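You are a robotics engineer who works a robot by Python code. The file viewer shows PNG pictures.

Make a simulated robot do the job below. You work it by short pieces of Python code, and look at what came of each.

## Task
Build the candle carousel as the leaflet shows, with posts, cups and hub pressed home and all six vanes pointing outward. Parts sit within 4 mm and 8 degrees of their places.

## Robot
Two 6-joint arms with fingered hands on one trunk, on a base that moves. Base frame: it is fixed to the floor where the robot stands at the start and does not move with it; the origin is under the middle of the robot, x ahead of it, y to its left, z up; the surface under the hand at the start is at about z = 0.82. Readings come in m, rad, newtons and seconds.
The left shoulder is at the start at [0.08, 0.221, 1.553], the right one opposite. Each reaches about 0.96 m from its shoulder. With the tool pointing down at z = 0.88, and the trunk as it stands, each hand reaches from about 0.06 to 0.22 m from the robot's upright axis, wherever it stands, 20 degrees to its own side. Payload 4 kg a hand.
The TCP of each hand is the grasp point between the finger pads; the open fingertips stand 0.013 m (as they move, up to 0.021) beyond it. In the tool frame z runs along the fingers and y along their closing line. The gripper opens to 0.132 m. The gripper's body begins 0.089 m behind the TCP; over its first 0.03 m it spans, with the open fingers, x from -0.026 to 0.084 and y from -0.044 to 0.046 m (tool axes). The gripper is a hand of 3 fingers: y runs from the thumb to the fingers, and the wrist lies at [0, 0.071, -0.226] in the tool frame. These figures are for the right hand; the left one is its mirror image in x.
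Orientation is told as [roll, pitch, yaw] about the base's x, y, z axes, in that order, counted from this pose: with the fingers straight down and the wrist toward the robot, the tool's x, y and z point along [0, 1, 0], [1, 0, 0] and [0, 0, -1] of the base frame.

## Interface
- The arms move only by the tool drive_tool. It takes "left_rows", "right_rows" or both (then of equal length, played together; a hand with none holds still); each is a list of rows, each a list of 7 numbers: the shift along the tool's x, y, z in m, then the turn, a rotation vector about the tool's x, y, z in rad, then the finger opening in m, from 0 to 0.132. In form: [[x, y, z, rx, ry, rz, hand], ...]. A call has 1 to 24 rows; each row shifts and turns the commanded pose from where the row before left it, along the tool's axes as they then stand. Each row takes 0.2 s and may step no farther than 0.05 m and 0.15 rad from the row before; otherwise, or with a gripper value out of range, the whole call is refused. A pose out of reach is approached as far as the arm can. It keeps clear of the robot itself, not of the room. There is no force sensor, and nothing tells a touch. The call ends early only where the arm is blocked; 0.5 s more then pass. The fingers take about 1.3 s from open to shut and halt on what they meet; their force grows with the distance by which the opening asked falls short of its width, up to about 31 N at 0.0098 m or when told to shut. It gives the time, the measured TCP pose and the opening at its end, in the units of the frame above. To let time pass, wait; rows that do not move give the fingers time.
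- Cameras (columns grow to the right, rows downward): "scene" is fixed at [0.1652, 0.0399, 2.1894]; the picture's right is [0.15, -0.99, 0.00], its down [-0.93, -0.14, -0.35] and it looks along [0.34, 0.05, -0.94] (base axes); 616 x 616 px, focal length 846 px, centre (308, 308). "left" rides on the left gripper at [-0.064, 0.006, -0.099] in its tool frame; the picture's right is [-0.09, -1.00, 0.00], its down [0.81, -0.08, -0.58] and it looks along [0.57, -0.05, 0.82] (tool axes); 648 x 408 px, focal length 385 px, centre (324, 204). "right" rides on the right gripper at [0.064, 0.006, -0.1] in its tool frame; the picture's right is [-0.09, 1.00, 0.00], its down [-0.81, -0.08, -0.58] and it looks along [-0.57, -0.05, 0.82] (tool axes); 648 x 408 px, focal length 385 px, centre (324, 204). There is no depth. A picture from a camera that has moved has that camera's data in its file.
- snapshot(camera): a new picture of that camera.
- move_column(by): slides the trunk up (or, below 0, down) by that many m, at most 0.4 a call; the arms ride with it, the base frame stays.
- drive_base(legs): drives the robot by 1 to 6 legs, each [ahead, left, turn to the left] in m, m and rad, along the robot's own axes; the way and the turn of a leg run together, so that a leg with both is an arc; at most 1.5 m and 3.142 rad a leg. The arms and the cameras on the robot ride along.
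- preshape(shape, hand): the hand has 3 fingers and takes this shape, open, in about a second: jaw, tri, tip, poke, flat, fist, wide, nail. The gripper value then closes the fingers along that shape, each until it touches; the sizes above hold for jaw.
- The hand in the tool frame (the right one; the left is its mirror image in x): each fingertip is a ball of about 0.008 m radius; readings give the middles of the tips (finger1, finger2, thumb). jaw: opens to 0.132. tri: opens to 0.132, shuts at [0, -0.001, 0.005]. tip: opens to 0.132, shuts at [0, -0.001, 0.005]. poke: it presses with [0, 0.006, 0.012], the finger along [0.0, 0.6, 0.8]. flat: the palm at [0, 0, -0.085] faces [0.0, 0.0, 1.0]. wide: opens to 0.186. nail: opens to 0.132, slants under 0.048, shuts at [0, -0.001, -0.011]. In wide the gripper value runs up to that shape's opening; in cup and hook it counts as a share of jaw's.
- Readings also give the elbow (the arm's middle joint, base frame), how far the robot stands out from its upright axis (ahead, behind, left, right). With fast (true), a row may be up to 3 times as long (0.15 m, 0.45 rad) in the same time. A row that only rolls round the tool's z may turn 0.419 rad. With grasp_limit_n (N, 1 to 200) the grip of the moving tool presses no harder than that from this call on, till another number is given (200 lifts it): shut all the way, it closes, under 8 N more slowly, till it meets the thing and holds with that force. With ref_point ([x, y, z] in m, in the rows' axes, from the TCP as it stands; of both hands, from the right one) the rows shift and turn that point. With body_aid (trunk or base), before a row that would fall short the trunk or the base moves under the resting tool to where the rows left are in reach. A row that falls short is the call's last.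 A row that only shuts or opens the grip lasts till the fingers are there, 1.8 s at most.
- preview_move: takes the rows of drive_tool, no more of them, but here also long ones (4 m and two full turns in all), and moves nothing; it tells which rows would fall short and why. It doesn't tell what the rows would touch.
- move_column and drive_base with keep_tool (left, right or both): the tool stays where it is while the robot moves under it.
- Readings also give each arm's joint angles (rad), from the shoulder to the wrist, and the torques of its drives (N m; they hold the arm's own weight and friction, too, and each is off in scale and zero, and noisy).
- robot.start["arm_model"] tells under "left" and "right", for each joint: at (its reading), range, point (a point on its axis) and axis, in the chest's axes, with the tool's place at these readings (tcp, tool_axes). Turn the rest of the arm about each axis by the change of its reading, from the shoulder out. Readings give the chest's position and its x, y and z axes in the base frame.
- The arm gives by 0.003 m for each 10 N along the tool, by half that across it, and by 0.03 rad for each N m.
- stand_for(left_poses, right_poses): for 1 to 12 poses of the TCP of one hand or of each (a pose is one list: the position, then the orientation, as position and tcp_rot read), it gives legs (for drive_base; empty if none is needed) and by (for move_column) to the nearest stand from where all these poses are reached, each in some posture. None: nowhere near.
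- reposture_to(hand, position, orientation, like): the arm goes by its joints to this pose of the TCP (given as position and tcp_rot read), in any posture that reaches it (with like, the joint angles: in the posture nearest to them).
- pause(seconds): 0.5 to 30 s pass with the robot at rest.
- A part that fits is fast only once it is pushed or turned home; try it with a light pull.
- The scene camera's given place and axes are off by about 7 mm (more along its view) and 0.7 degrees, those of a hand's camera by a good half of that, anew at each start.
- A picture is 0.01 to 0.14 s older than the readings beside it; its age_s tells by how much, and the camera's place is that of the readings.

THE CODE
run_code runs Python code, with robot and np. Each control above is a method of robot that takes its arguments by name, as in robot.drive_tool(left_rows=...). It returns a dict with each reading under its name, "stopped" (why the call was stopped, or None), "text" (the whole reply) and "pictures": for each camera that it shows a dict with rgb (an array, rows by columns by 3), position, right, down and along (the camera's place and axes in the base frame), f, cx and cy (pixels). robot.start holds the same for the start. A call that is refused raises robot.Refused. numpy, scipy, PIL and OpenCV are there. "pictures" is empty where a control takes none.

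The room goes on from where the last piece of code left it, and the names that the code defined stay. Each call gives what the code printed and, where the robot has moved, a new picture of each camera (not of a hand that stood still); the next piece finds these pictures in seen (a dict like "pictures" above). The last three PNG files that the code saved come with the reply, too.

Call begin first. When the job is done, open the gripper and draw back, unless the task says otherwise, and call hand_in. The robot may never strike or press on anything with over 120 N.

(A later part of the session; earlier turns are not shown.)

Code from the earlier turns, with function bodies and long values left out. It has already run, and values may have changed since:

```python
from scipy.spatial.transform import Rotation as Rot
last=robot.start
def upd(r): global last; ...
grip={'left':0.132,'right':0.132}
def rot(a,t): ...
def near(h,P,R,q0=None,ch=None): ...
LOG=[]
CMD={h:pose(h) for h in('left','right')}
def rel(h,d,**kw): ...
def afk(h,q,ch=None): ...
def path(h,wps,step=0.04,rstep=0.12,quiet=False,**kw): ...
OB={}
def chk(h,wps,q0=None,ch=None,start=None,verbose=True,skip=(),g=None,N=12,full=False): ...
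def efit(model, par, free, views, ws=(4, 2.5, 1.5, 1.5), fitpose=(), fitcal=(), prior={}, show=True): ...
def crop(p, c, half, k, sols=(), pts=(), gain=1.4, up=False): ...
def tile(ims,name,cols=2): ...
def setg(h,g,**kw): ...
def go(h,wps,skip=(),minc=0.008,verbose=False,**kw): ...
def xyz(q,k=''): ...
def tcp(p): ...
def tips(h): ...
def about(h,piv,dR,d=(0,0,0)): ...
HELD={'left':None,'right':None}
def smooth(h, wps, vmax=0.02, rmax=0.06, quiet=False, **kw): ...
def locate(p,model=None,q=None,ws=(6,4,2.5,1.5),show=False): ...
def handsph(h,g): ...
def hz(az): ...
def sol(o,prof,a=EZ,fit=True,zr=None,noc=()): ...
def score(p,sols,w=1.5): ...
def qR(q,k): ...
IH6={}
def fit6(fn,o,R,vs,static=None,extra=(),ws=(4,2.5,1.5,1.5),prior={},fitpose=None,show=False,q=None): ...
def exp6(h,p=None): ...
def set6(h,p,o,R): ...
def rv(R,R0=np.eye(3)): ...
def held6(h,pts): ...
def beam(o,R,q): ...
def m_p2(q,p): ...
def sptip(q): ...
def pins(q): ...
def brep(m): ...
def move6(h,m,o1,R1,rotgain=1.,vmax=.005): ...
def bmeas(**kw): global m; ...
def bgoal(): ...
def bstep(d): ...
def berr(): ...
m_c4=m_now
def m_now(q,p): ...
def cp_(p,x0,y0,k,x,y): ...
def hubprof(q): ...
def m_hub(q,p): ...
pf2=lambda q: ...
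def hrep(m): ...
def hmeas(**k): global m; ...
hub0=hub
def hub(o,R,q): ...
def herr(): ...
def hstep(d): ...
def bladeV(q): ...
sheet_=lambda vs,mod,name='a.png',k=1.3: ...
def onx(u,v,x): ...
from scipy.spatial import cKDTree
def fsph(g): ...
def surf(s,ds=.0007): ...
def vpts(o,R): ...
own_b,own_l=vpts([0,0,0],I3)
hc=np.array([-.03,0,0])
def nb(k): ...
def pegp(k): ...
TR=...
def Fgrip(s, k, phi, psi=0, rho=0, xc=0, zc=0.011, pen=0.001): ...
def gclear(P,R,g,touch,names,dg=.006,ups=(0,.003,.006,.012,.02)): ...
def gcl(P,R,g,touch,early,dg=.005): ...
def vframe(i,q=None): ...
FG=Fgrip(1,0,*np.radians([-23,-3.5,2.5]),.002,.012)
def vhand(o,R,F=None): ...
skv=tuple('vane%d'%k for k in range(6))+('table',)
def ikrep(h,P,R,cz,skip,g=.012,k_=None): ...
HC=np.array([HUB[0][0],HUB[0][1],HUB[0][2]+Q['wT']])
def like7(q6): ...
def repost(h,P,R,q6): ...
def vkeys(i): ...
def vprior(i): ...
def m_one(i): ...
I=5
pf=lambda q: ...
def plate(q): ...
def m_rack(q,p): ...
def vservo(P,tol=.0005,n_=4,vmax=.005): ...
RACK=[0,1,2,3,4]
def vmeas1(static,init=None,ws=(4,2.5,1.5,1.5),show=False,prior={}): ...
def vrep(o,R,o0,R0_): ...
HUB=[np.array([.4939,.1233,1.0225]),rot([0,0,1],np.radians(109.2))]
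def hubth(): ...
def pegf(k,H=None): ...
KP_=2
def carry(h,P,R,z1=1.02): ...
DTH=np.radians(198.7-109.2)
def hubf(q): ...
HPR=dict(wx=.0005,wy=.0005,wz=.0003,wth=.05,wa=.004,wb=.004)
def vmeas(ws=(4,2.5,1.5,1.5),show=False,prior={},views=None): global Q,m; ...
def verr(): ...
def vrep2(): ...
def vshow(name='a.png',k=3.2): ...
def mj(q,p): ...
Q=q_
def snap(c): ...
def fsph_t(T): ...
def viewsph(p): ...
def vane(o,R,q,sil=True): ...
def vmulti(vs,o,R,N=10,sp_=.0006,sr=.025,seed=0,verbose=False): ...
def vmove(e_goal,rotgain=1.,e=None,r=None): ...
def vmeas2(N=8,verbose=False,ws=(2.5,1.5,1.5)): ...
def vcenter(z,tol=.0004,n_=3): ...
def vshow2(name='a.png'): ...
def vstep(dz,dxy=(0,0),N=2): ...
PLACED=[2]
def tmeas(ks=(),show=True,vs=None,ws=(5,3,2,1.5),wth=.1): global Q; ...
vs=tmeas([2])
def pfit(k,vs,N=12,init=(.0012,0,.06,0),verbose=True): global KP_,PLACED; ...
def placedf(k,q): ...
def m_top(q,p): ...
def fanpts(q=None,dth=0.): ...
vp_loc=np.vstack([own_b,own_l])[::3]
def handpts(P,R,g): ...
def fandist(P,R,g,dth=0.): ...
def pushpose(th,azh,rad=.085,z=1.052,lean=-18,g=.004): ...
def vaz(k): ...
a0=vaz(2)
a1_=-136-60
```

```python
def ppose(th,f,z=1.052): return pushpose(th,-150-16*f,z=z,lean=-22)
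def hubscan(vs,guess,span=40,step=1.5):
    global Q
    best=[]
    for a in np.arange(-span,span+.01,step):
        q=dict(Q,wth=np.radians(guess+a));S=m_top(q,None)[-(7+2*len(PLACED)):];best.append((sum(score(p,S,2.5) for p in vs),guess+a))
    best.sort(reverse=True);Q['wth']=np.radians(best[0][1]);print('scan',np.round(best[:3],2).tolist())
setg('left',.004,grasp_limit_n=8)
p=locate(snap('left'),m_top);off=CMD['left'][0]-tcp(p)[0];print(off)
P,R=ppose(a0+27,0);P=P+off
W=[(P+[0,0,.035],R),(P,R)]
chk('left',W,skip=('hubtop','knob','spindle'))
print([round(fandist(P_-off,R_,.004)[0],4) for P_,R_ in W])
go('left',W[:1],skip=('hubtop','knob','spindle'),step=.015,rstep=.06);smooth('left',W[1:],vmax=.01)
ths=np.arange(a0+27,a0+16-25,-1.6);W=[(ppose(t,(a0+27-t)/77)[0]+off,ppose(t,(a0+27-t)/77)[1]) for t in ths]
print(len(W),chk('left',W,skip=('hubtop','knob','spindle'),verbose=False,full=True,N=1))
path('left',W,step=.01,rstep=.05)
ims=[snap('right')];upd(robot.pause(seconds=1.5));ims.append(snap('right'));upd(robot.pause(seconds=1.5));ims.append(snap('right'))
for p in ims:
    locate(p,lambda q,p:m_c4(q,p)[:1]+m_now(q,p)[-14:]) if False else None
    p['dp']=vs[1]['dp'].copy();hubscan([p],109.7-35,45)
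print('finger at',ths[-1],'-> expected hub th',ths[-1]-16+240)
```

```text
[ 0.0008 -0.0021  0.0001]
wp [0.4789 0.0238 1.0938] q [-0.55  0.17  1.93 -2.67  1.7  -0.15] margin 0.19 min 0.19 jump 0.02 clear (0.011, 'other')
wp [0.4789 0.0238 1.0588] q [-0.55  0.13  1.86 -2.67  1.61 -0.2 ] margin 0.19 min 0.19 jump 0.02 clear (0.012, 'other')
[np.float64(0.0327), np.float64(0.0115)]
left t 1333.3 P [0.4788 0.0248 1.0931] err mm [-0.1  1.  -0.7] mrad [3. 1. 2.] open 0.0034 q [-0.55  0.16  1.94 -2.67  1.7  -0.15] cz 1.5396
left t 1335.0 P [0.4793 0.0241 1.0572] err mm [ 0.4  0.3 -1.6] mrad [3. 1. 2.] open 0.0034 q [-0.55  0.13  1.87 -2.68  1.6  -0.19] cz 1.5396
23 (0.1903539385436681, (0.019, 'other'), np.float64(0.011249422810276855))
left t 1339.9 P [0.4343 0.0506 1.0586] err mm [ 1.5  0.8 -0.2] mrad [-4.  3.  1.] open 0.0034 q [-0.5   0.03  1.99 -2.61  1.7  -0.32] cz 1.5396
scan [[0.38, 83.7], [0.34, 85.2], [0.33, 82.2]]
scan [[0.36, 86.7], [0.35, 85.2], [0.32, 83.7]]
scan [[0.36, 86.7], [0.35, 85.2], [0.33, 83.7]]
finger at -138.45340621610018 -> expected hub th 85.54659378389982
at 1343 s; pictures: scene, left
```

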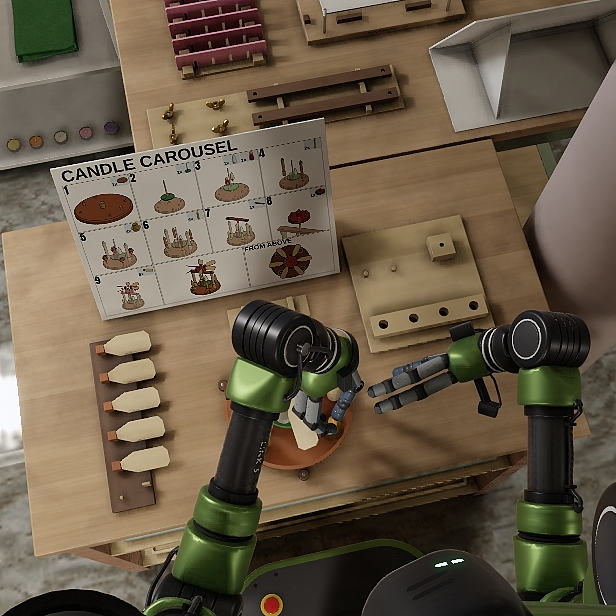

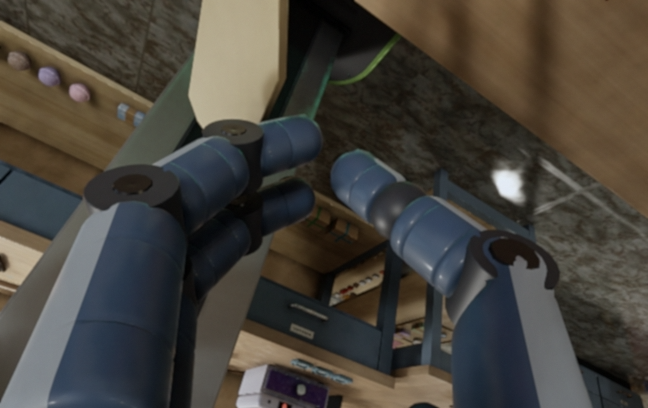

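```python
ths=np.arange(ths[-1]-1.8,a1_+16-.5,-1.8);W=[(ppose(t,(a0+27-t)/77)[0]+off,ppose(t,(a0+27-t)/77)[1]) for t in ths]
print(len(W),chk('left',W,skip=('hubtop','knob','spindle'),verbose=False,full=True,N=1))
path('left',W,step=.01,rstep=.05);upd(robot.pause(seconds=.8))
rel('left',hz(ths[-1]+90)*.004+[0,0,.004],step=.002,quiet=True);rel('left',[0,0,.035],step=.008,quiet=True)
p=snap('right');p['dp']=vs[1]['dp'].copy();hubscan([p],44,20);vs=tmeas([],vs=[p]);print(np.degrees(Q['wth']))
upd(robot.pause(seconds=3));p=snap('right');p['dp']=vs[0]['dp'].copy();hubscan([p],44,20);vs=tmeas([],vs=[p]);print(np.degrees(Q['wth']))
tile([crop(p,(324,204),(324,204),2,m_top(Q,p))],'a.png',1)
```

```text
23 (0.1618585047578982, (0.019, 'other'), np.float64(0.014030245220517712))
left t 1347.9 P [0.4109 0.1069 1.0593] err mm [1.7 1.  0.5] mrad [-5.  1. -3.] open 0.0034 q [-0.37 -0.01  2.04 -2.52  1.85 -0.54] cz 1.5396
scan [[0.35, 46.5], [0.35, 43.5], [0.35, 48.0]]
n [1461] med [0.52]
wx=493.05(0.09) wy=123.85(0.32) wz=1022.91(0.11) wth=801.98(2.36) wa=-10.43(1.39) wb=-6.50(2.20)
45.950055192998576
scan [[0.51, 45.0], [0.48, 46.5], [0.4, 43.5]]
n [1464] med [0.53]
wx=493.02(0.09) wy=124.13(0.32) wz=1022.99(0.11) wth=802.57(2.41) wa=-12.62(1.38) wb=-9.92(2.19)
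45.98393906027918
at 1354 s; pictures: scene, left, a.png
```

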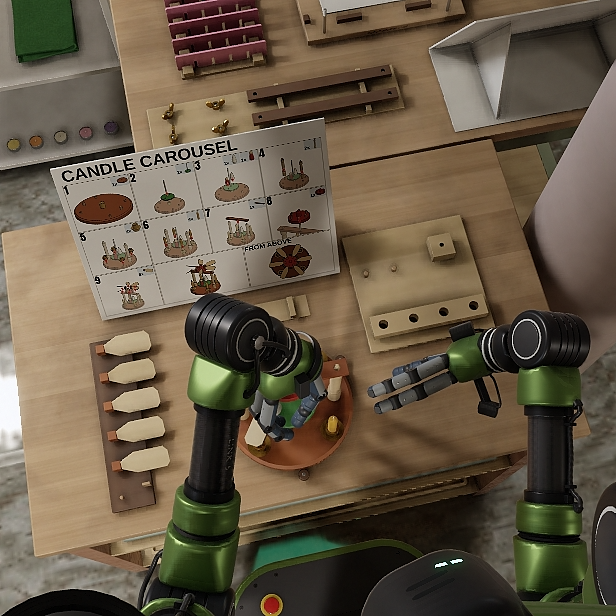

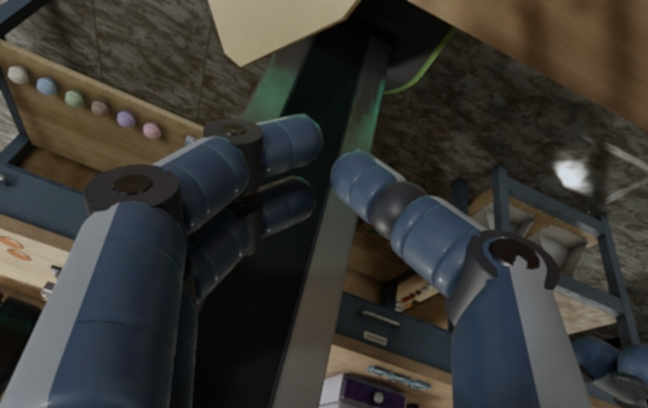

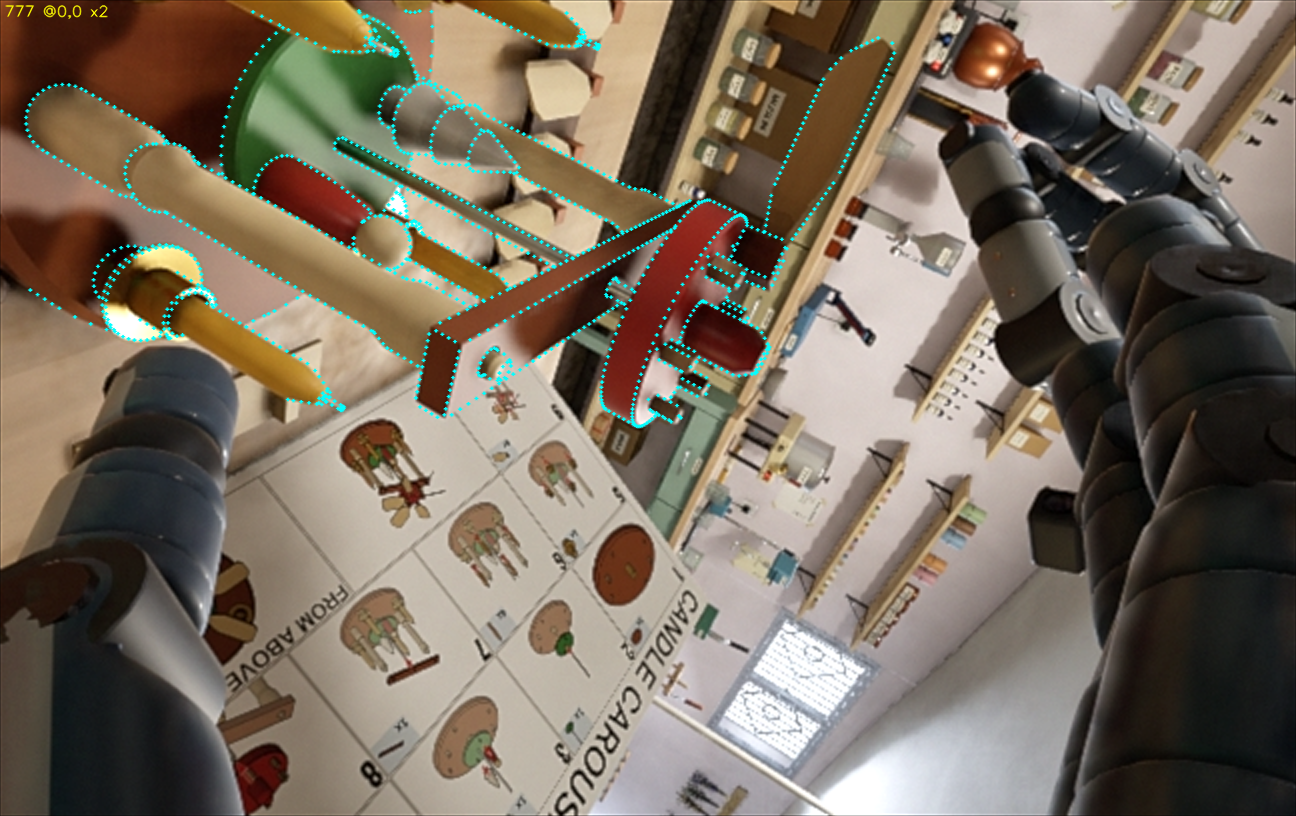

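```python
def nb(k):
    Rk=rot([0,0,1],k*np.pi/3);return np.vstack(vpts(hc+Rk@[.03,0,.0009],Rk@rot([0,1,0],.07)))
TR['nbH']=cKDTree(nb(1));TR['nbL']=cKDTree(nb(-1));TR['nb2']=cKDTree(np.vstack([nb(2),nb(-2),nb(3)]))
CAMS=handsph('left',.01)[36:]
def gcl2(F,early=0,dop=.002,y2=.0112):
    P,R,g=F;out={}
    for T,ups in[([[0,.0128,0],[0,y2,0],[0,-.0124,0]],(0,)),([[0,.0128+dop*1.3,0],[0,y2+dop,0],[0,-.0124-dop*.7,0]],(0,.004,.008))]:
        S=fsph_t(T);S[:,3]-=.0005;S=np.vstack([S,CAMS])
        for up in ups:
            X=P+S[:,:3]@R.T+[0,0,up]
            for nm in['blade','knob','nbH','nbL','nb2','rkH','pgH']:
                d=TR[nm].query(X+[0,0,early*(nm[:2] in('nb','kn','pg'))])[0]-S[:,3]
                if nm=='blade': out['f2']=min(out.get('f2',9),d[19:38].min());d=np.r_[d[:19],d[38:]]
                out[nm]=min(out.get(nm,9),d.min())
            out['plate']=min(out.get('plate',9),(X[:,2]-S[:,3]).min())
    return ' '.join('%s %.1f'%(k,v*1e3) for k,v in out.items())
print('first',gcl2(FG,y2=.0124))
for x in[(-30,-2,0,2,12),(-32,-2,0,2,12),(-32,0,0,2,12),(-32,2,0,2,12),(-32,-2,3,2,12),(-30,-4,0,2,12.5),(-30,-4,0,3,12.5),(-32,-4,-2,3,12.5),(-28,-2,-3,3,12.5)]:
    print(x,gcl2(Fgrip(1,0,*np.radians(x[:3]),x[3]*1e-3,x[4]*1e-3)))
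```

```text
first f2 1.8 blade 0.4 knob 15.0 nbH -1.4 nbL 0.9 nb2 19.0 rkH 11.8 pgH 5.0 plate 4.0
(-30, -2, 0, 2, 12) f2 2.5 blade 0.8 knob 13.4 nbH -4.1 nbL 1.0 nb2 14.4 rkH 10.3 pgH 2.3 plate 4.6
(-32, -2, 0, 2, 12) f2 3.0 blade 0.9 knob 13.0 nbH -4.5 nbL 0.7 nb2 13.4 rkH 10.2 pgH 1.9 plate 4.6
(-32, 0, 0, 2, 12) f2 2.7 blade 1.1 knob 12.2 nbH -4.7 nbL 1.1 nb2 12.4 rkH 10.8 pgH 1.6 plate 4.6
(-32, 2, 0, 2, 12) f2 2.3 blade 1.4 knob 11.3 nbH -4.9 nbL 1.6 nb2 11.5 rkH 11.4 pgH 1.4 plate 4.6
(-32, -2, 3, 2, 12) f2 3.3 blade 0.7 knob 12.7 nbH -3.4 nbL -0.2 nb2 14.1 rkH 11.4 pgH 3.0 plate 3.9
(-30, -4, 0, 2, 12.5) f2 3.3 blade 0.5 knob 14.3 nbH -3.3 nbL 0.7 nb2 15.8 rkH 10.1 pgH 3.1 plate 5.1
(-30, -4, 0, 3, 12.5) f2 3.3 blade 0.0 knob 15.0 nbH -2.8 nbL 1.5 nb2 16.5 rkH 9.8 pgH 3.6 plate 5.1
(-32, -4, -2, 3, 12.5) f2 3.7 blade 0.1 knob 14.9 nbH -3.9 nbL 1.7 nb2 15.2 rkH 8.5 pgH 2.4 plate 4.9
(-28, -2, -3, 3, 12.5) f2 2.2 blade 0.4 knob 14.8 nbH -3.8 nbL 2.9 nb2 15.8 rkH 9.1 pgH 2.7 plate 4.7
at 1354 s; pictures: none, as the robot has not moved
```

```python
FG=Fgrip(1,0,*np.radians([-33,-2,0]),.002,.0122);print(gcl2(FG))
OB['fan']=(HC[0],HC[1],.118,1.03,1.058)
def back(h,P,R,z1=1.10):
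    P0,R0_=CMD[h];P1=np.array([P0[0],P0[1],max(P0[2],z1)]);q1=near(h,P1,R0_)[0];P2=np.array([P[0],P[1],1.02]);q2=near(h,P2,R,q1)[0];W=[(P1,R0_)];N=12
    for t in np.linspace(0,1,N+1)[1:]:
        Rj=afk(h,q1+(q2-q1)*t)[1];Pl=P1+(P2-P1)*t;Pl[2]=P1[2]+(P2[2]-P1[2])*max(0,(t-.6)/.4);W.append((Pl,Rj))
    W[-1]=(P2,R);return W+[(P,R)]
def topick(i):
    global I
    I=i;P,R=vhand(*vframe(I));W=back('left',P+[0,0,.05],R);r=chk('left',W,verbose=False,full=True,N=3);print(r)
    assert r[0]>.05 and r[1][0]>.02 and r[2]<.4
    grip['left']=.016;path('left',W,step=.025,rstep=.06)
    vservo(P+[0,0,.025],.001,2,.01);vservo(P+[0,0,.012],.001,2);p=vservo(P);print('rot err',rv(tcp(p)[1],R));return p
p=topick(4)
tile([crop(p,(324,170),(130,100),4,m_rack(Q,p))],'a.png',1)
```

```text
f2 3.5 blade 0.9 knob 12.9 nbH -4.5 nbL 0.6 nb2 13.1 rkH 10.2 pgH 1.9 plate 4.8
(0.066948795020209, (0.024, 'fan'), np.float64(0.13401112234150392))
left t 1363.7 P [0.3576 0.3784 0.8912] err mm [ 0.4  1.9 -4.2] mrad [-4. -0. -6.] open 0.0149 q [ 0.63 -0.13  1.62 -2.57  1.18 -0.19] cz 1.5413
to go [  2.6  -0.1 -21.2]
to go [-0.1 -0.5 -1.2]
to go [ -0.1  -0.5 -14.2]
to go [-0.2  0.3  0.1]
to go [ -0.2   0.3 -11.9]
to go [ 0.3 -0.4 -1.2]
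to go [ 0.2 -0.4 -0.4]
to go [ 0.4 -0.1 -0.9]
rot err [ 0.0003 -0.0024 -0.0048]
at 1369 s; pictures: scene, left, a.png
```

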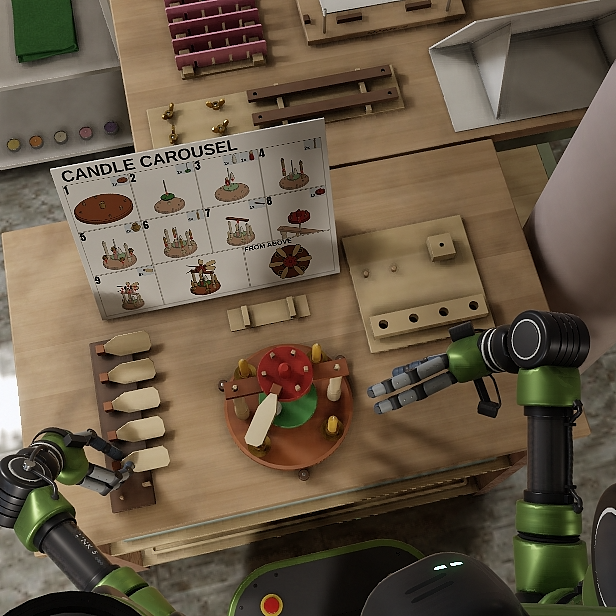

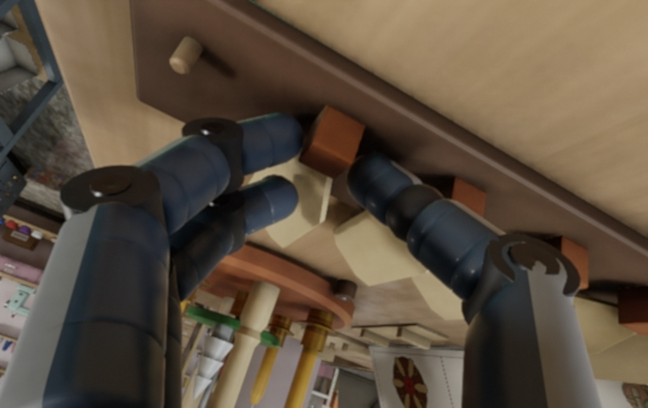

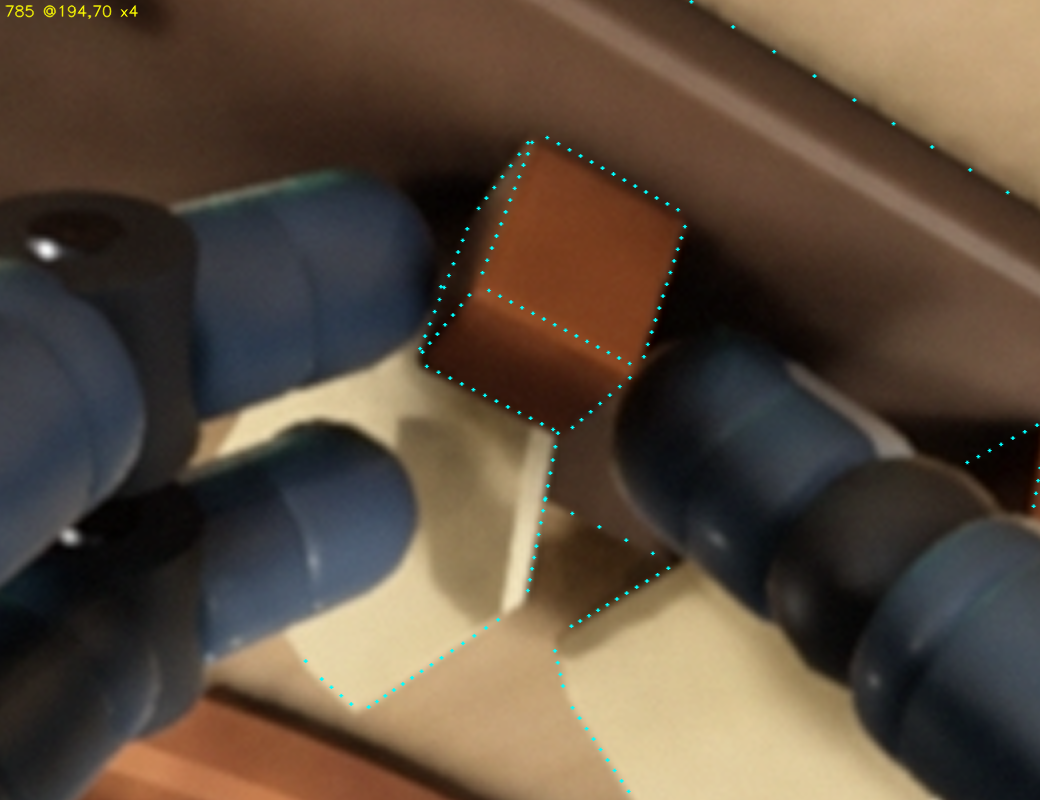

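```python
rel('left',[0,0,-.0007],step=.002,quiet=True)
def vgrab():
    global RACK
    for g in(.0125,.0093):
        setg('left',g,grasp_limit_n=8);upd(robot.pause(seconds=.5));tips('left')
    RACK=[i for i in RACK if i!=I];ov_,Rv0=xyz(Q,'v%d'%I),qR(Q,'v%d'%I)
    o,R,p=vmeas1(m_rack,(ov_,Rv0),ws=(6,4,2.5,1.5));vrep(o,R,ov_,Rv0);ims=[(p,o,R)]
    for dz in(.003,.004,.005,.008):
        rel('left',[0,0,dz],step=.003,quiet=True);o,R,p=vmeas1(m_rack,ws=(6,4,2.5,1.5));vrep(o,R,ov_,Rv0);ims.append((p,o,R))
        if np.linalg.norm(rv(R,Rv0))>.2: break
    tips('left')
    tile([crop(p,(324,170),(110,100),3,m_rack(Q,p)+vane(o,R,Q)) for p,o,R in(ims[0],ims[-1])],'a.png',2)
vgrab()
```

```text
left open 0.0123 tips [[-11.9, 15.4, 4.7], [11.1, 14.7, 5.3], [0.0, -14.0, 4.2]]
left open 0.009 tips [[-11.9, 12.8, 6.1], [12.2, 11.5, 4.1], [-0.6, -12.6, 2.9]]
pos [ 0.43 -0.18  0.81] rot mrad [  8.  22. -26.] | in hand [-12.64  -4.12  13.08]
pos [-0.95 -0.31  1.99] rot mrad [-48.  63. -60.] | in hand [-14.12  -5.28  12.79]
pos [-3.25 -1.18  4.11] rot mrad [-74. 133. -48.] | in hand [-16.56  -4.75  12.25]
pos [-2.08 -0.89  9.13] rot mrad [-19.  62.  31.] | in hand [-15.64  -5.1   13.33]
pos [-2.28 -0.47 16.26] rot mrad [ 4. 70. 39.] | in hand [-15.72  -5.7   13.59]
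left open 0.0094 tips [[-11.6, 13.6, 4.9], [12.2, 11.5, 4.1], [0.1, -13.4, 3.4]]
at 1376 s; pictures: scene, left, a.png
```

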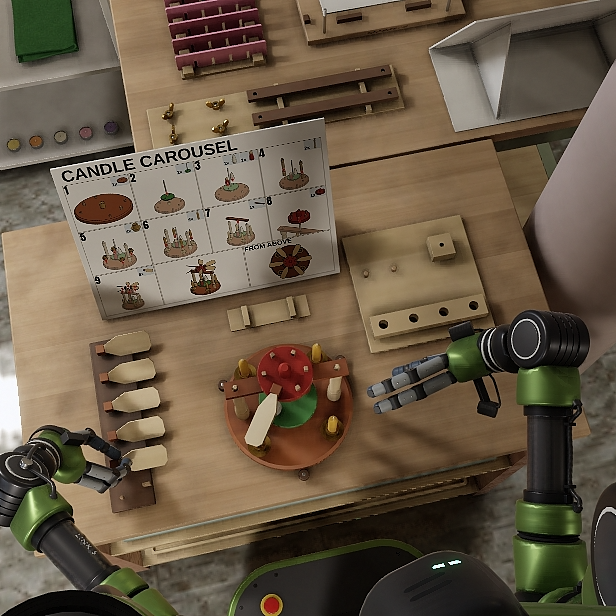

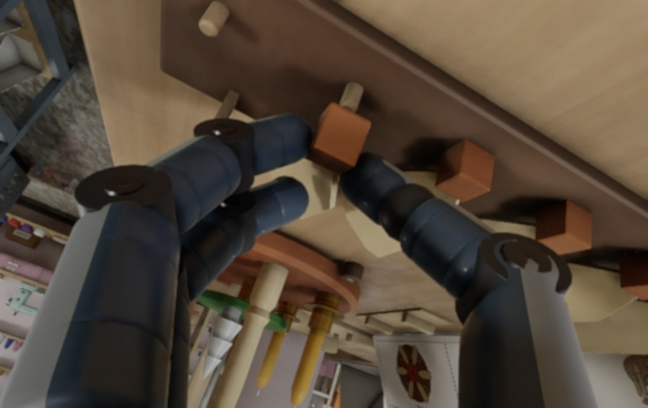

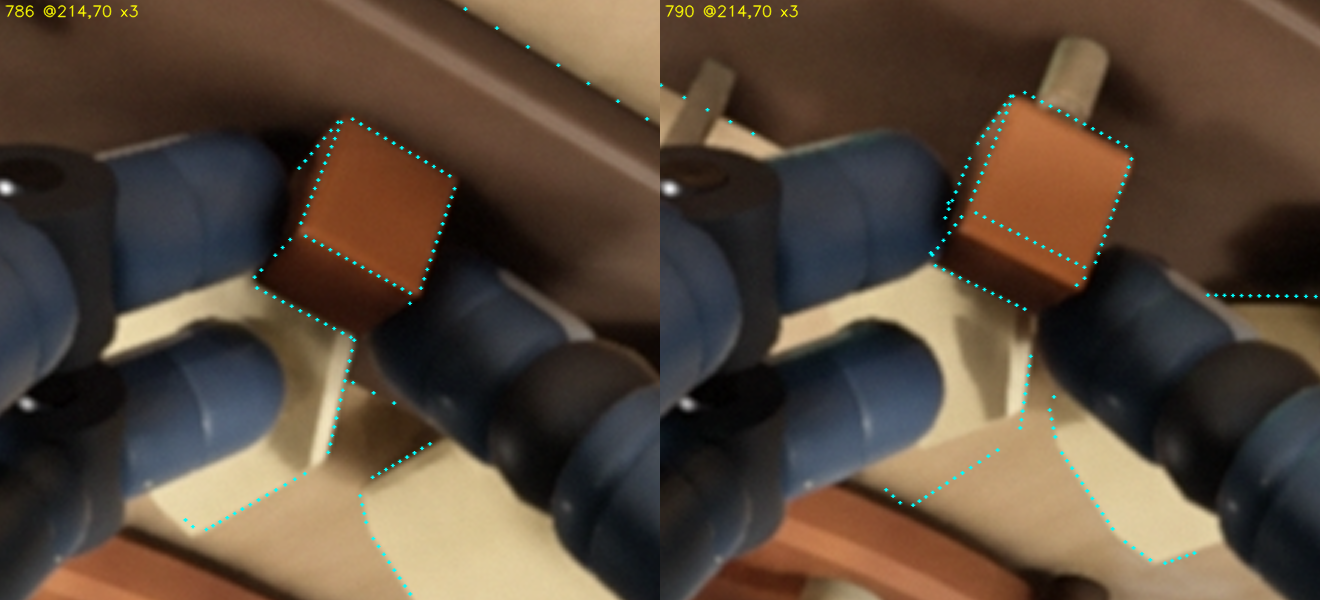

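```python
ov_,Rv0=xyz(Q,'v4'),qR(Q,'v4')
def rmulti(p,o,R,N=20,pr_=(0,.35),sp_=.001,verbose=5):
    rs=np.random.RandomState(1);out=[]
    for i in range(N):
        ph=rs.uniform(*pr_);piv=o+R[:,2]*.012;R1=R@rot([0,1,0],ph)@Rot.from_rotvec(rs.randn(3)*.03).as_matrix();o1=piv-R1[:,2]*.012+rs.randn(3)*sp_
        o1,R1,_=fit6(vane,o1,R1,[p],None,ws=(6,4,2.5,1.5),prior=dict(hx=.001,hy=.001,hz=.001,hrx=.06,hry=.06,hrz=.06),fitpose=[])
        out.append((score(p,vane(o1,R1,Q,sil=False)),o1,R1))
    out.sort(key=lambda x:-x[0])
    for s_,o1,R1 in out[:verbose]: print(round(s_,3),np.round(Rv0.T@(o1-ov_)*1e3,1),np.round(Rv0.T@rv(R1,Rv0)*1e3),'tip z',round((o1+R1@[.0785,-.0148,.0002])[2],4))
    return out[0][1:]
p=locate(snap('left'),m_rack,ws=(7,4,2.5));o,R=rmulti(p,ov_+[0,0,.018],Rv0,30)
tile([crop(p,(324,160),(110,100),4.5,m_rack(Q,p)+vane(o,R,Q)),crop(p,(324,160),(110,100),4.5,gain=2.2)],'a.png',2)
```

```text
0.601 [-4.4 -0.9 17.7] [-15. 246.  32.] tip z 0.8257
0.593 [-4.3 -0.8 17.6] [-14. 246.  32.] tip z 0.8256
0.588 [-4.9 -1.  18. ] [-11. 249.  37.] tip z 0.8258
0.585 [-4.3 -0.8 17.6] [-15. 248.  31.] tip z 0.8255
0.585 [-4.2 -0.8 17.5] [-14. 245.  32.] tip z 0.8256
at 1376 s; pictures: a.png
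```

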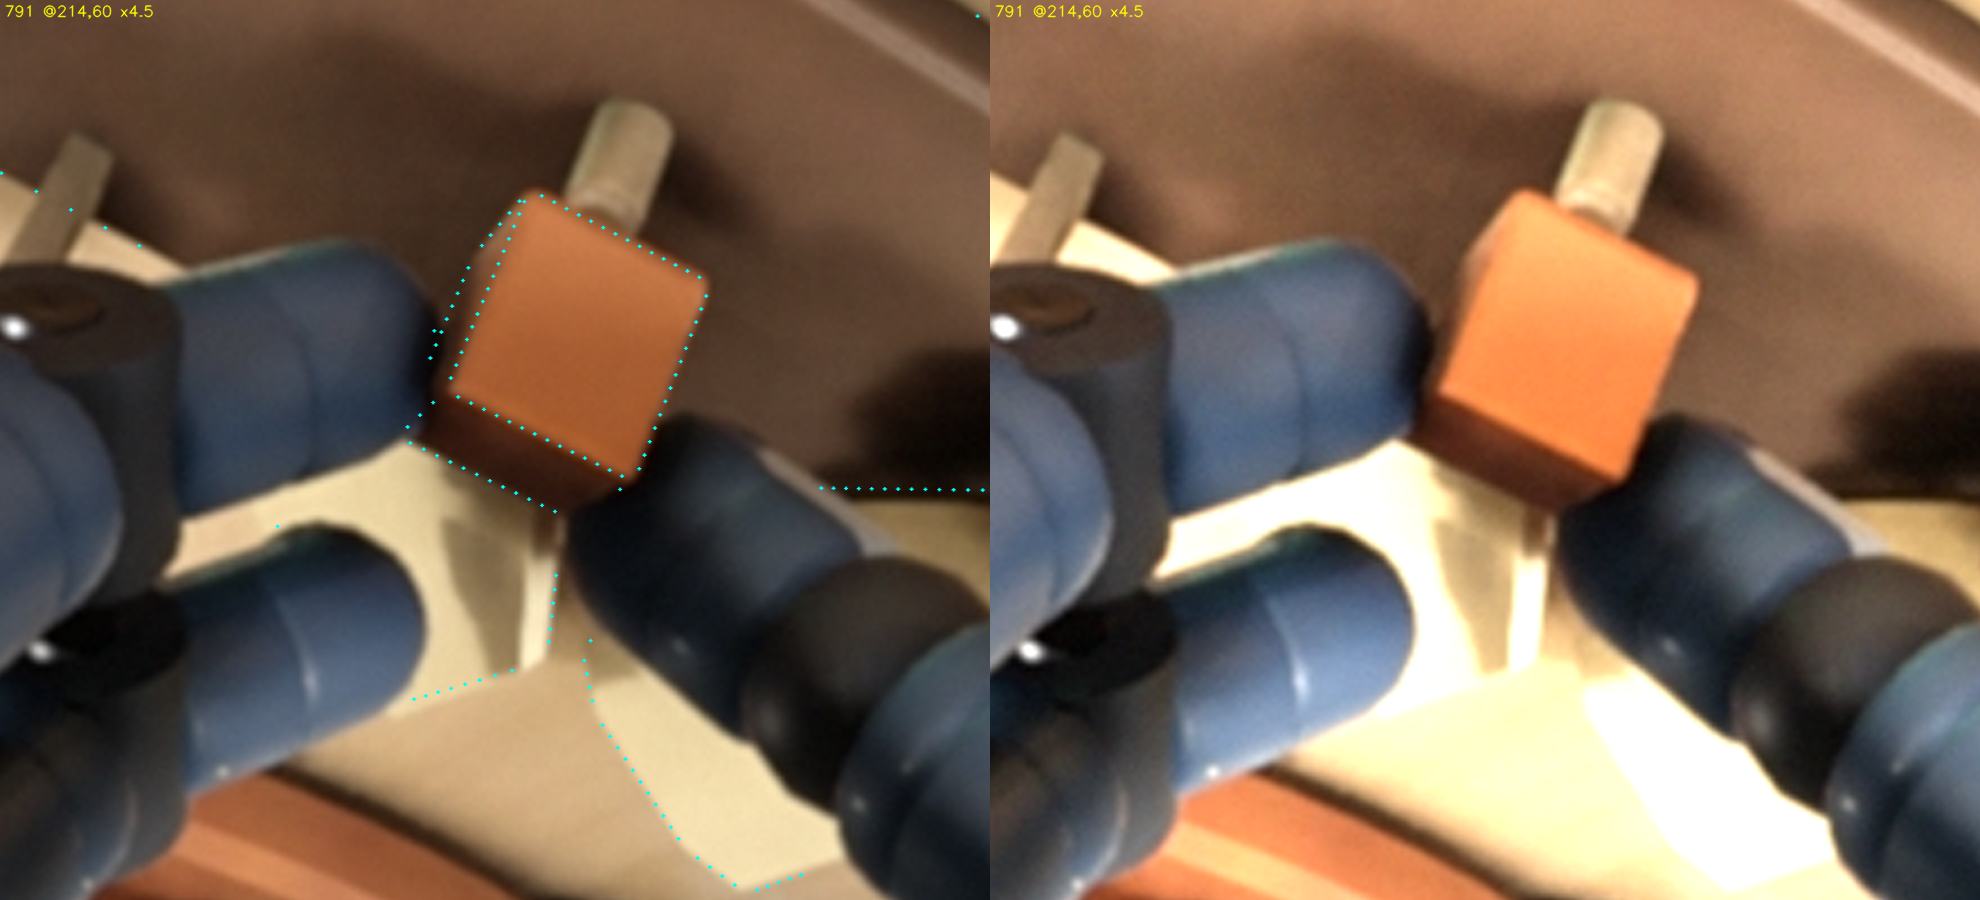

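```python
Q.update(Nr=.0026,Nh=.0105,Nx=0.,Ny=0.)
def pinsol(i,q):
    o=xyz(q,'v%d'%i)+Rv0@np.array([q['Nx'],q['Ny'],0]);o[2]=.82+q['KH'];return sol(o,[(0,q['Nr']),(q['Nh']-.0007,q['Nr']),(q['Nh'],q['Nr']-.0007),(q['Nh'],0)],noc=(1,))
vsn=[LOG[738],LOG[785],LOG[791]]+LOG[778:781]
Q=efit(lambda q,p:[pinsol(5,q)],Q,['Nr','Nh','Nx','Ny'],vsn,ws=(4,2.5,1.5),prior=dict(Nr=.001,Nh=.002,Nx=.001,Ny=.001))
tile([crop(p,xyz(Q,'v5')+Rv0[:,0]*.02,(90,70),3.5,[pinsol(5,Q)],gain=1.8) for p in vsn[1:5]],'a.png',2)
```

```text
n [21, 30, 25, 8, 8] med [0.4, 0.33, 0.24, 0.35, 0.31]
Nr=3.04(0.03) Nh=10.10(0.13) Nx=0.22(0.12) Ny=-0.09(0.04)
at 1376 s; pictures: a.png
```

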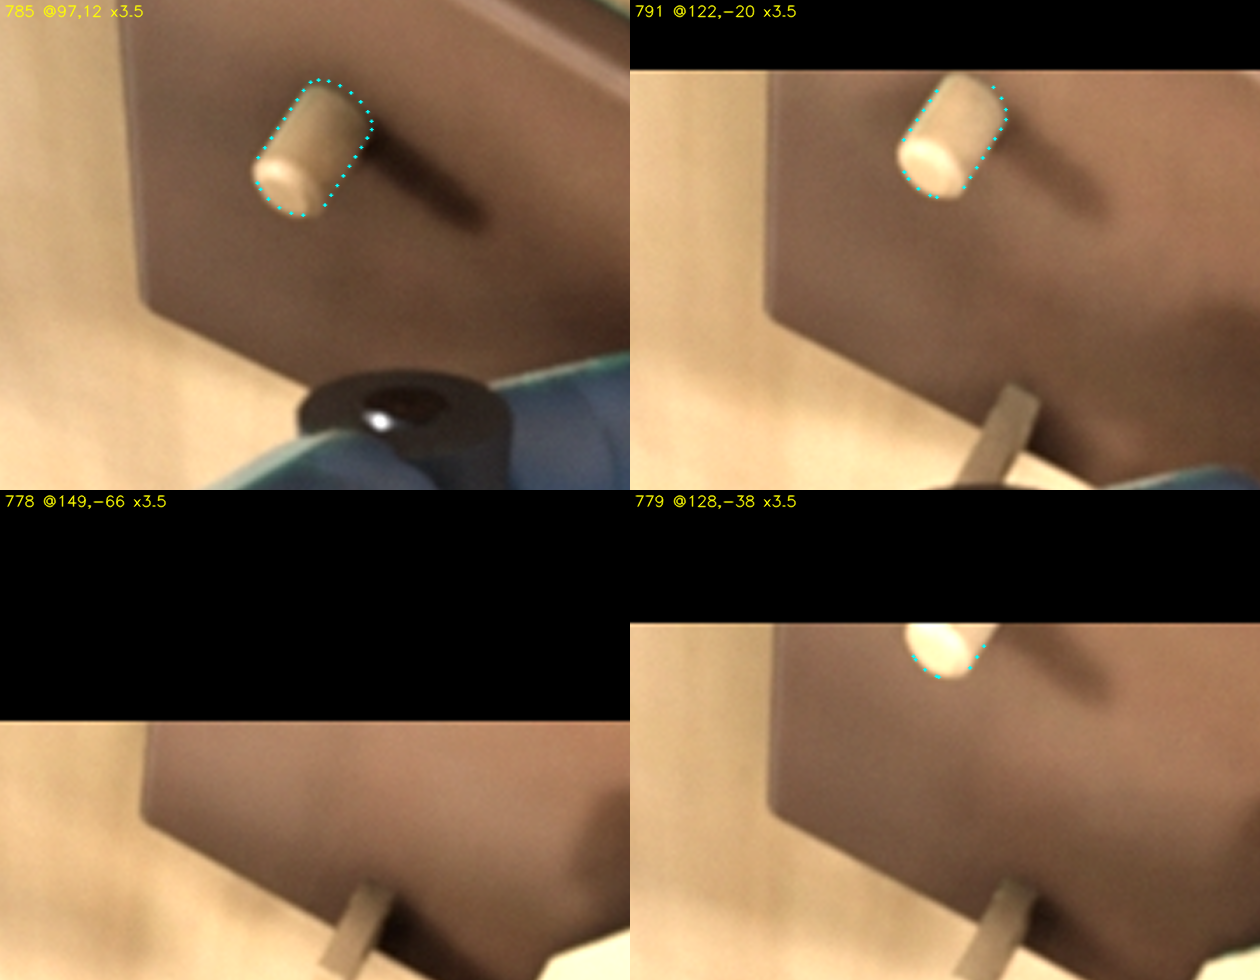

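```python
def m_rack(q,p): return plate(q)+sum([vane(xyz(q,'v%d'%i),qR(q,'v%d'%i),q) if i in RACK else [pinsol(i,q)] for i in range(6)],[])
def rmeas(o,R,N=8,verbose=2,sr=.04):
    ps=snap('scene');ps['spd']=np.array([.006]*3+[.004]*3);
    if SDP is not None: ps['dp']=SDP.copy()
    p=locate(snap('left'),m_rack,ws=(7,4,2.5));locate(ps,m_rack,ws=(5,3,2,1.5));vs=[p,ps];rs=np.random.RandomState(1);out=[]
    if o is None: o,R=exp6('left',p)
    for i in range(N):
        piv=o+R[:,2]*.012;R1=R@Rot.from_rotvec(rs.randn(3)*np.array([.4,1,.4])*sr*(i>0)).as_matrix();o1=piv-R1[:,2]*.012+rs.randn(3)*.0006*(i>0)
        o1,R1,_=fit6(vane,o1,R1,vs,None,ws=(5,3,2,1.5),prior=dict(hx=.002,hy=.002,hz=.002,hrx=.08,hry=.08,hrz=.08),fitpose=[])
        sc=[score(p_,vane(o1,R1,Q,sil=p_['cam']=='scene')) for p_ in vs];out.append((sc[0]+.5*sc[1],o1,R1,sc))
    out.sort(key=lambda x:-x[0]);ov_,Rv0=xyz(Q,'v%d'%I),qR(Q,'v%d'%I)
    for s_,o1,R1,sc in out[:verbose]: print(np.round(sc,2),np.round(Rv0.T@(o1-ov_)*1e3,1),np.round(Rv0.T@rv(R1,Rv0)*1e3))
    o,R=out[0][1:3];set6('left',p,o,R);print('   in hand',np.round(IH6['left'][0]*1e3,1),'open',last['left_opening']);return o,R,vs
def rshow(mm,name='a.png'):
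    o,R,vs=mm;tile([crop(vs[0],(324,160),(100,90),4,m_rack(Q,0)+vane(o,R,Q)),crop(vs[1],o+R[:,0]*.03,(50,45),8,m_rack(Q,0)+vane(o,R,Q),gain=1.1)],name,2)
SDP=None
mm=rmeas(o,R,10,4);SDP=mm[2][1]['dp'].copy();print(SDP);rshow(mm)
```

```text
[0.6  0.78] [-4.8 -1.  17.9] [-17. 251.  28.]
[0.6  0.78] [-4.8 -1.  17.9] [-17. 250.  28.]
[0.6  0.78] [-4.8 -1.  17.9] [-17. 251.  28.]
[0.6  0.78] [-4.8 -1.  17.9] [-17. 250.  28.]
   in hand [-17.1  -5.5  10.9] open 0.0094
[ 0.0049  0.0042 -0.0049  0.0011  0.0004 -0.0052]
at 1376 s; pictures: a.png
```

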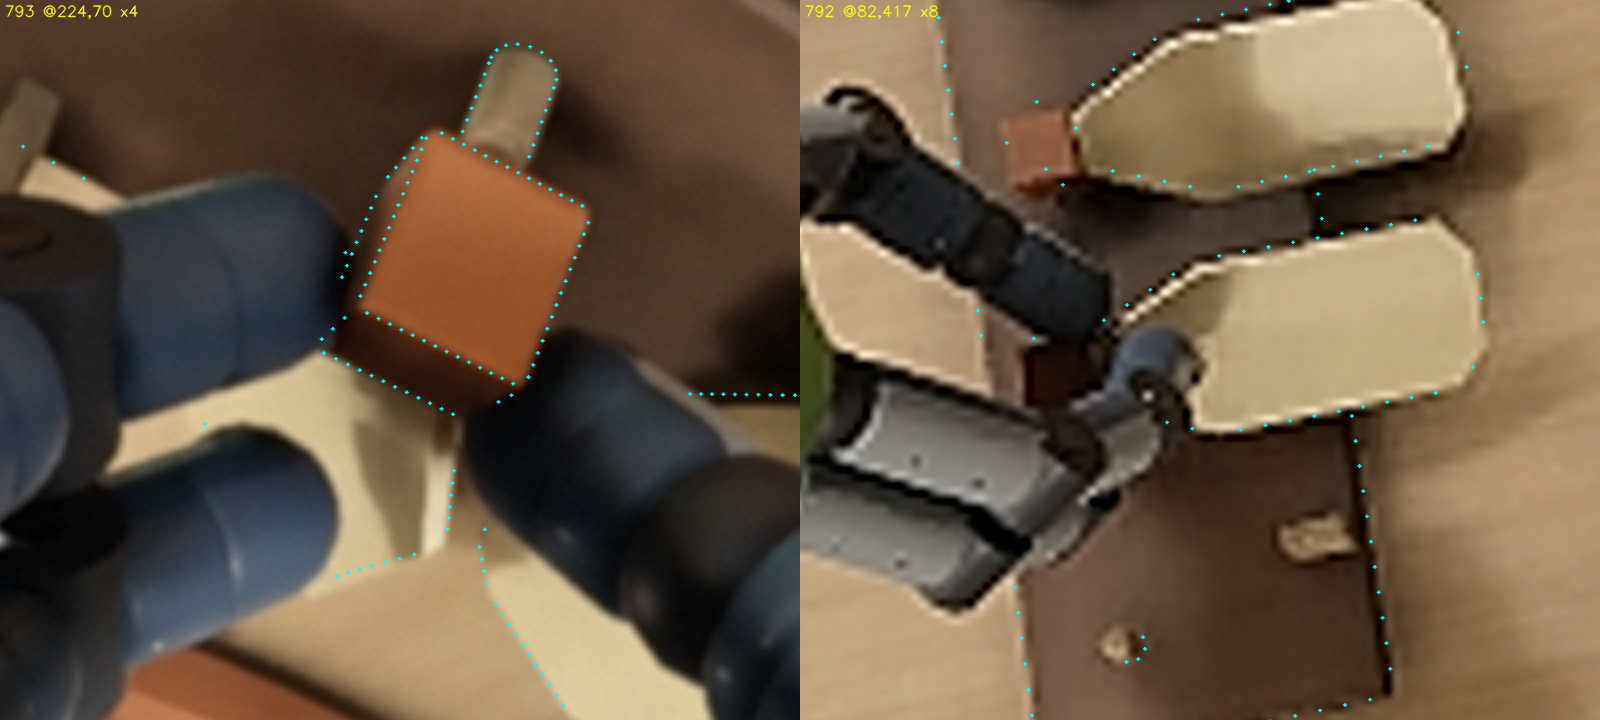

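```python
def rmove(mm,e_goal,r_goal):
    o,R,vs=mm;ov_,Rv0=xyz(Q,'v%d'%I),qR(Q,'v%d'%I);off=CMD['left'][0]-tcp(vs[0])[0]
    dR=Rv0@Rot.from_rotvec(r_goal).as_matrix()@R.T;w=about('left',o+off,dR,ov_+Rv0@np.array(e_goal)-o)
    r=chk('left',[w],verbose=False,full=True,skip=skv);print(r);assert r[0]>.05 and r[1][0]>.01
    smooth('left',[w],vmax=.004,rmax=.025,quiet=True)
rmove(mm,[0,0,.0135],[0,.11,.01]);mm=rmeas(None,None);rshow(mm)
```

```text
(0.32081156254064114, (0.028, 'table'), np.float64(0.012301240193660412))
[0.5  0.89] [-0.3  0.7 13.8] [  7. 232.  -4.]
[0.5  0.89] [-0.4  0.7 13.8] [  8. 236.  -4.]
   in hand [-17.6  -6.    9.5] open 0.009
at 1378 s; pictures: scene, left, a.png
```

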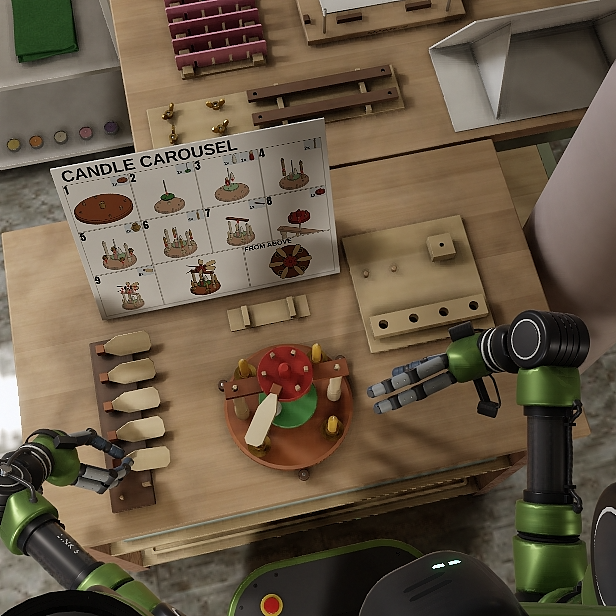

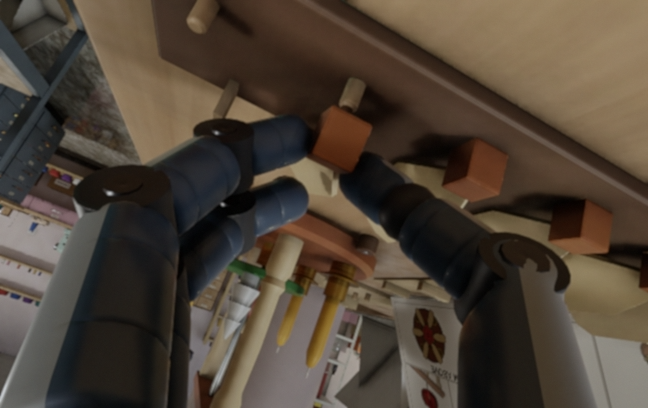

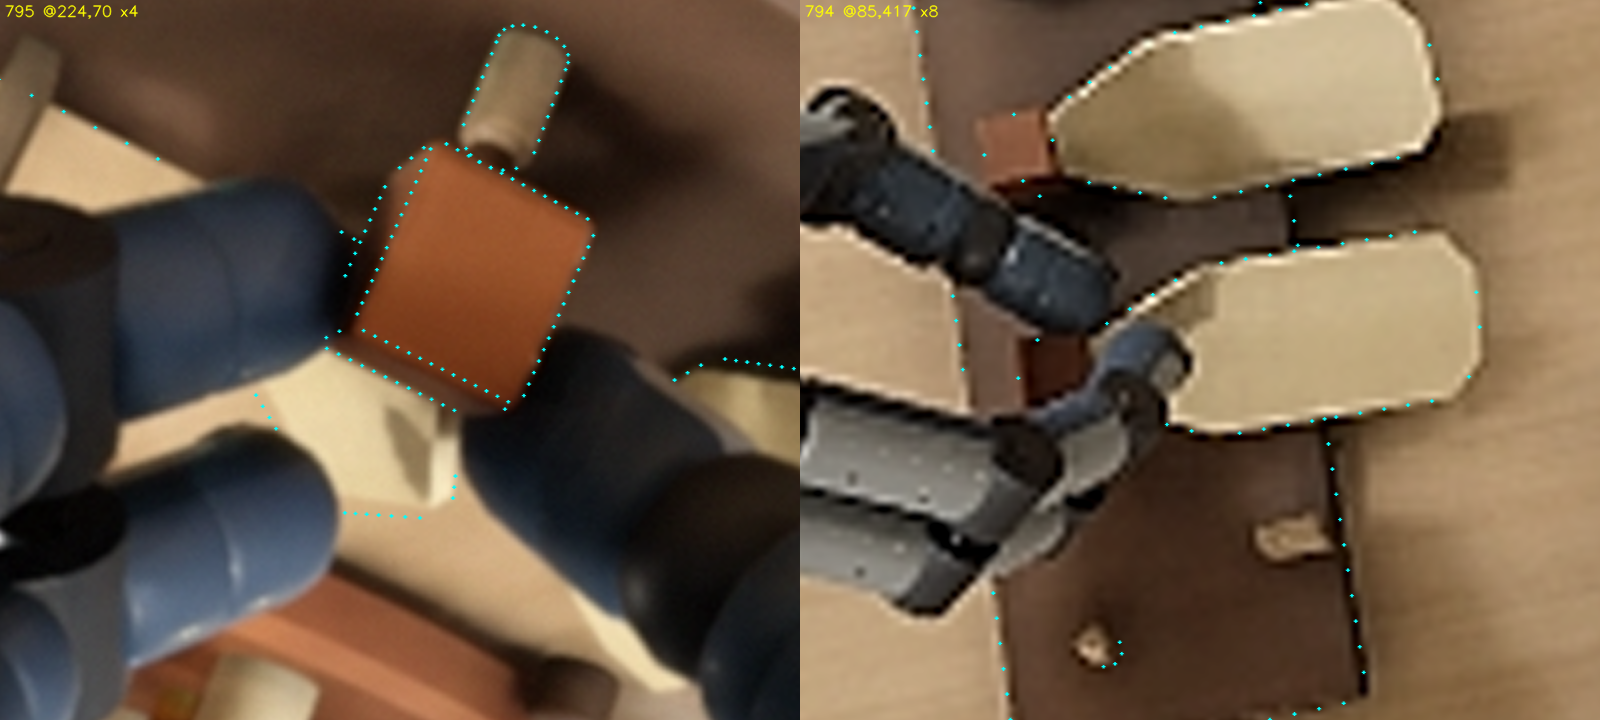

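```python
mm=rmeas(mm[0],mm[1]@rot([0,1,0],.05),12,3,.05)
def rerr(mm): return qR(Q,'v%d'%I).T@(mm[0]-xyz(Q,'v%d'%I)),qR(Q,'v%d'%I).T@rv(mm[1],qR(Q,'v%d'%I))
def rstep(mm,dz,gain=.8,slope=.15):
    e,r=rerr(mm);d=np.array([-(e[0]-.0002)*gain+dz*slope,-e[1]*gain,dz]);d[:2]=np.clip(d[:2],-.0012,.0012)
    rel('left',qR(Q,'v%d'%I)@d,step=.002,quiet=True)
    R1=mm[1]@rot([0,1,0],dz/(.07 if e[2]>.01 else .045));return rmeas(mm[0]+qR(Q,'v%d'%I)@d,R1,6,1,.03)
mm=rstep(mm,-.0015);mm=rstep(mm,-.002);rshow(mm)
```

```text
[0.52 0.88] [-0.6  0.7 13.9] [  5. 253.  -3.]
[0.52 0.88] [-0.6  0.7 13.9] [  4. 253.  -3.]
[0.51 0.88] [-0.6  0.7 13.9] [  4. 253.  -2.]
   in hand [-17.7  -6.    9.2] open 0.009
[0.54 0.87] [ 0.4  0.4 12.9] [ 22. 236.  23.]
   in hand [-17.6  -6.    9.7] open 0.0086
[0.54 0.89] [ 0.5  0.1 10.6] [ 10. 205.  13.]
   in hand [-17.4  -6.   10. ] open 0.0088
at 1379 s; pictures: scene, a.png
```

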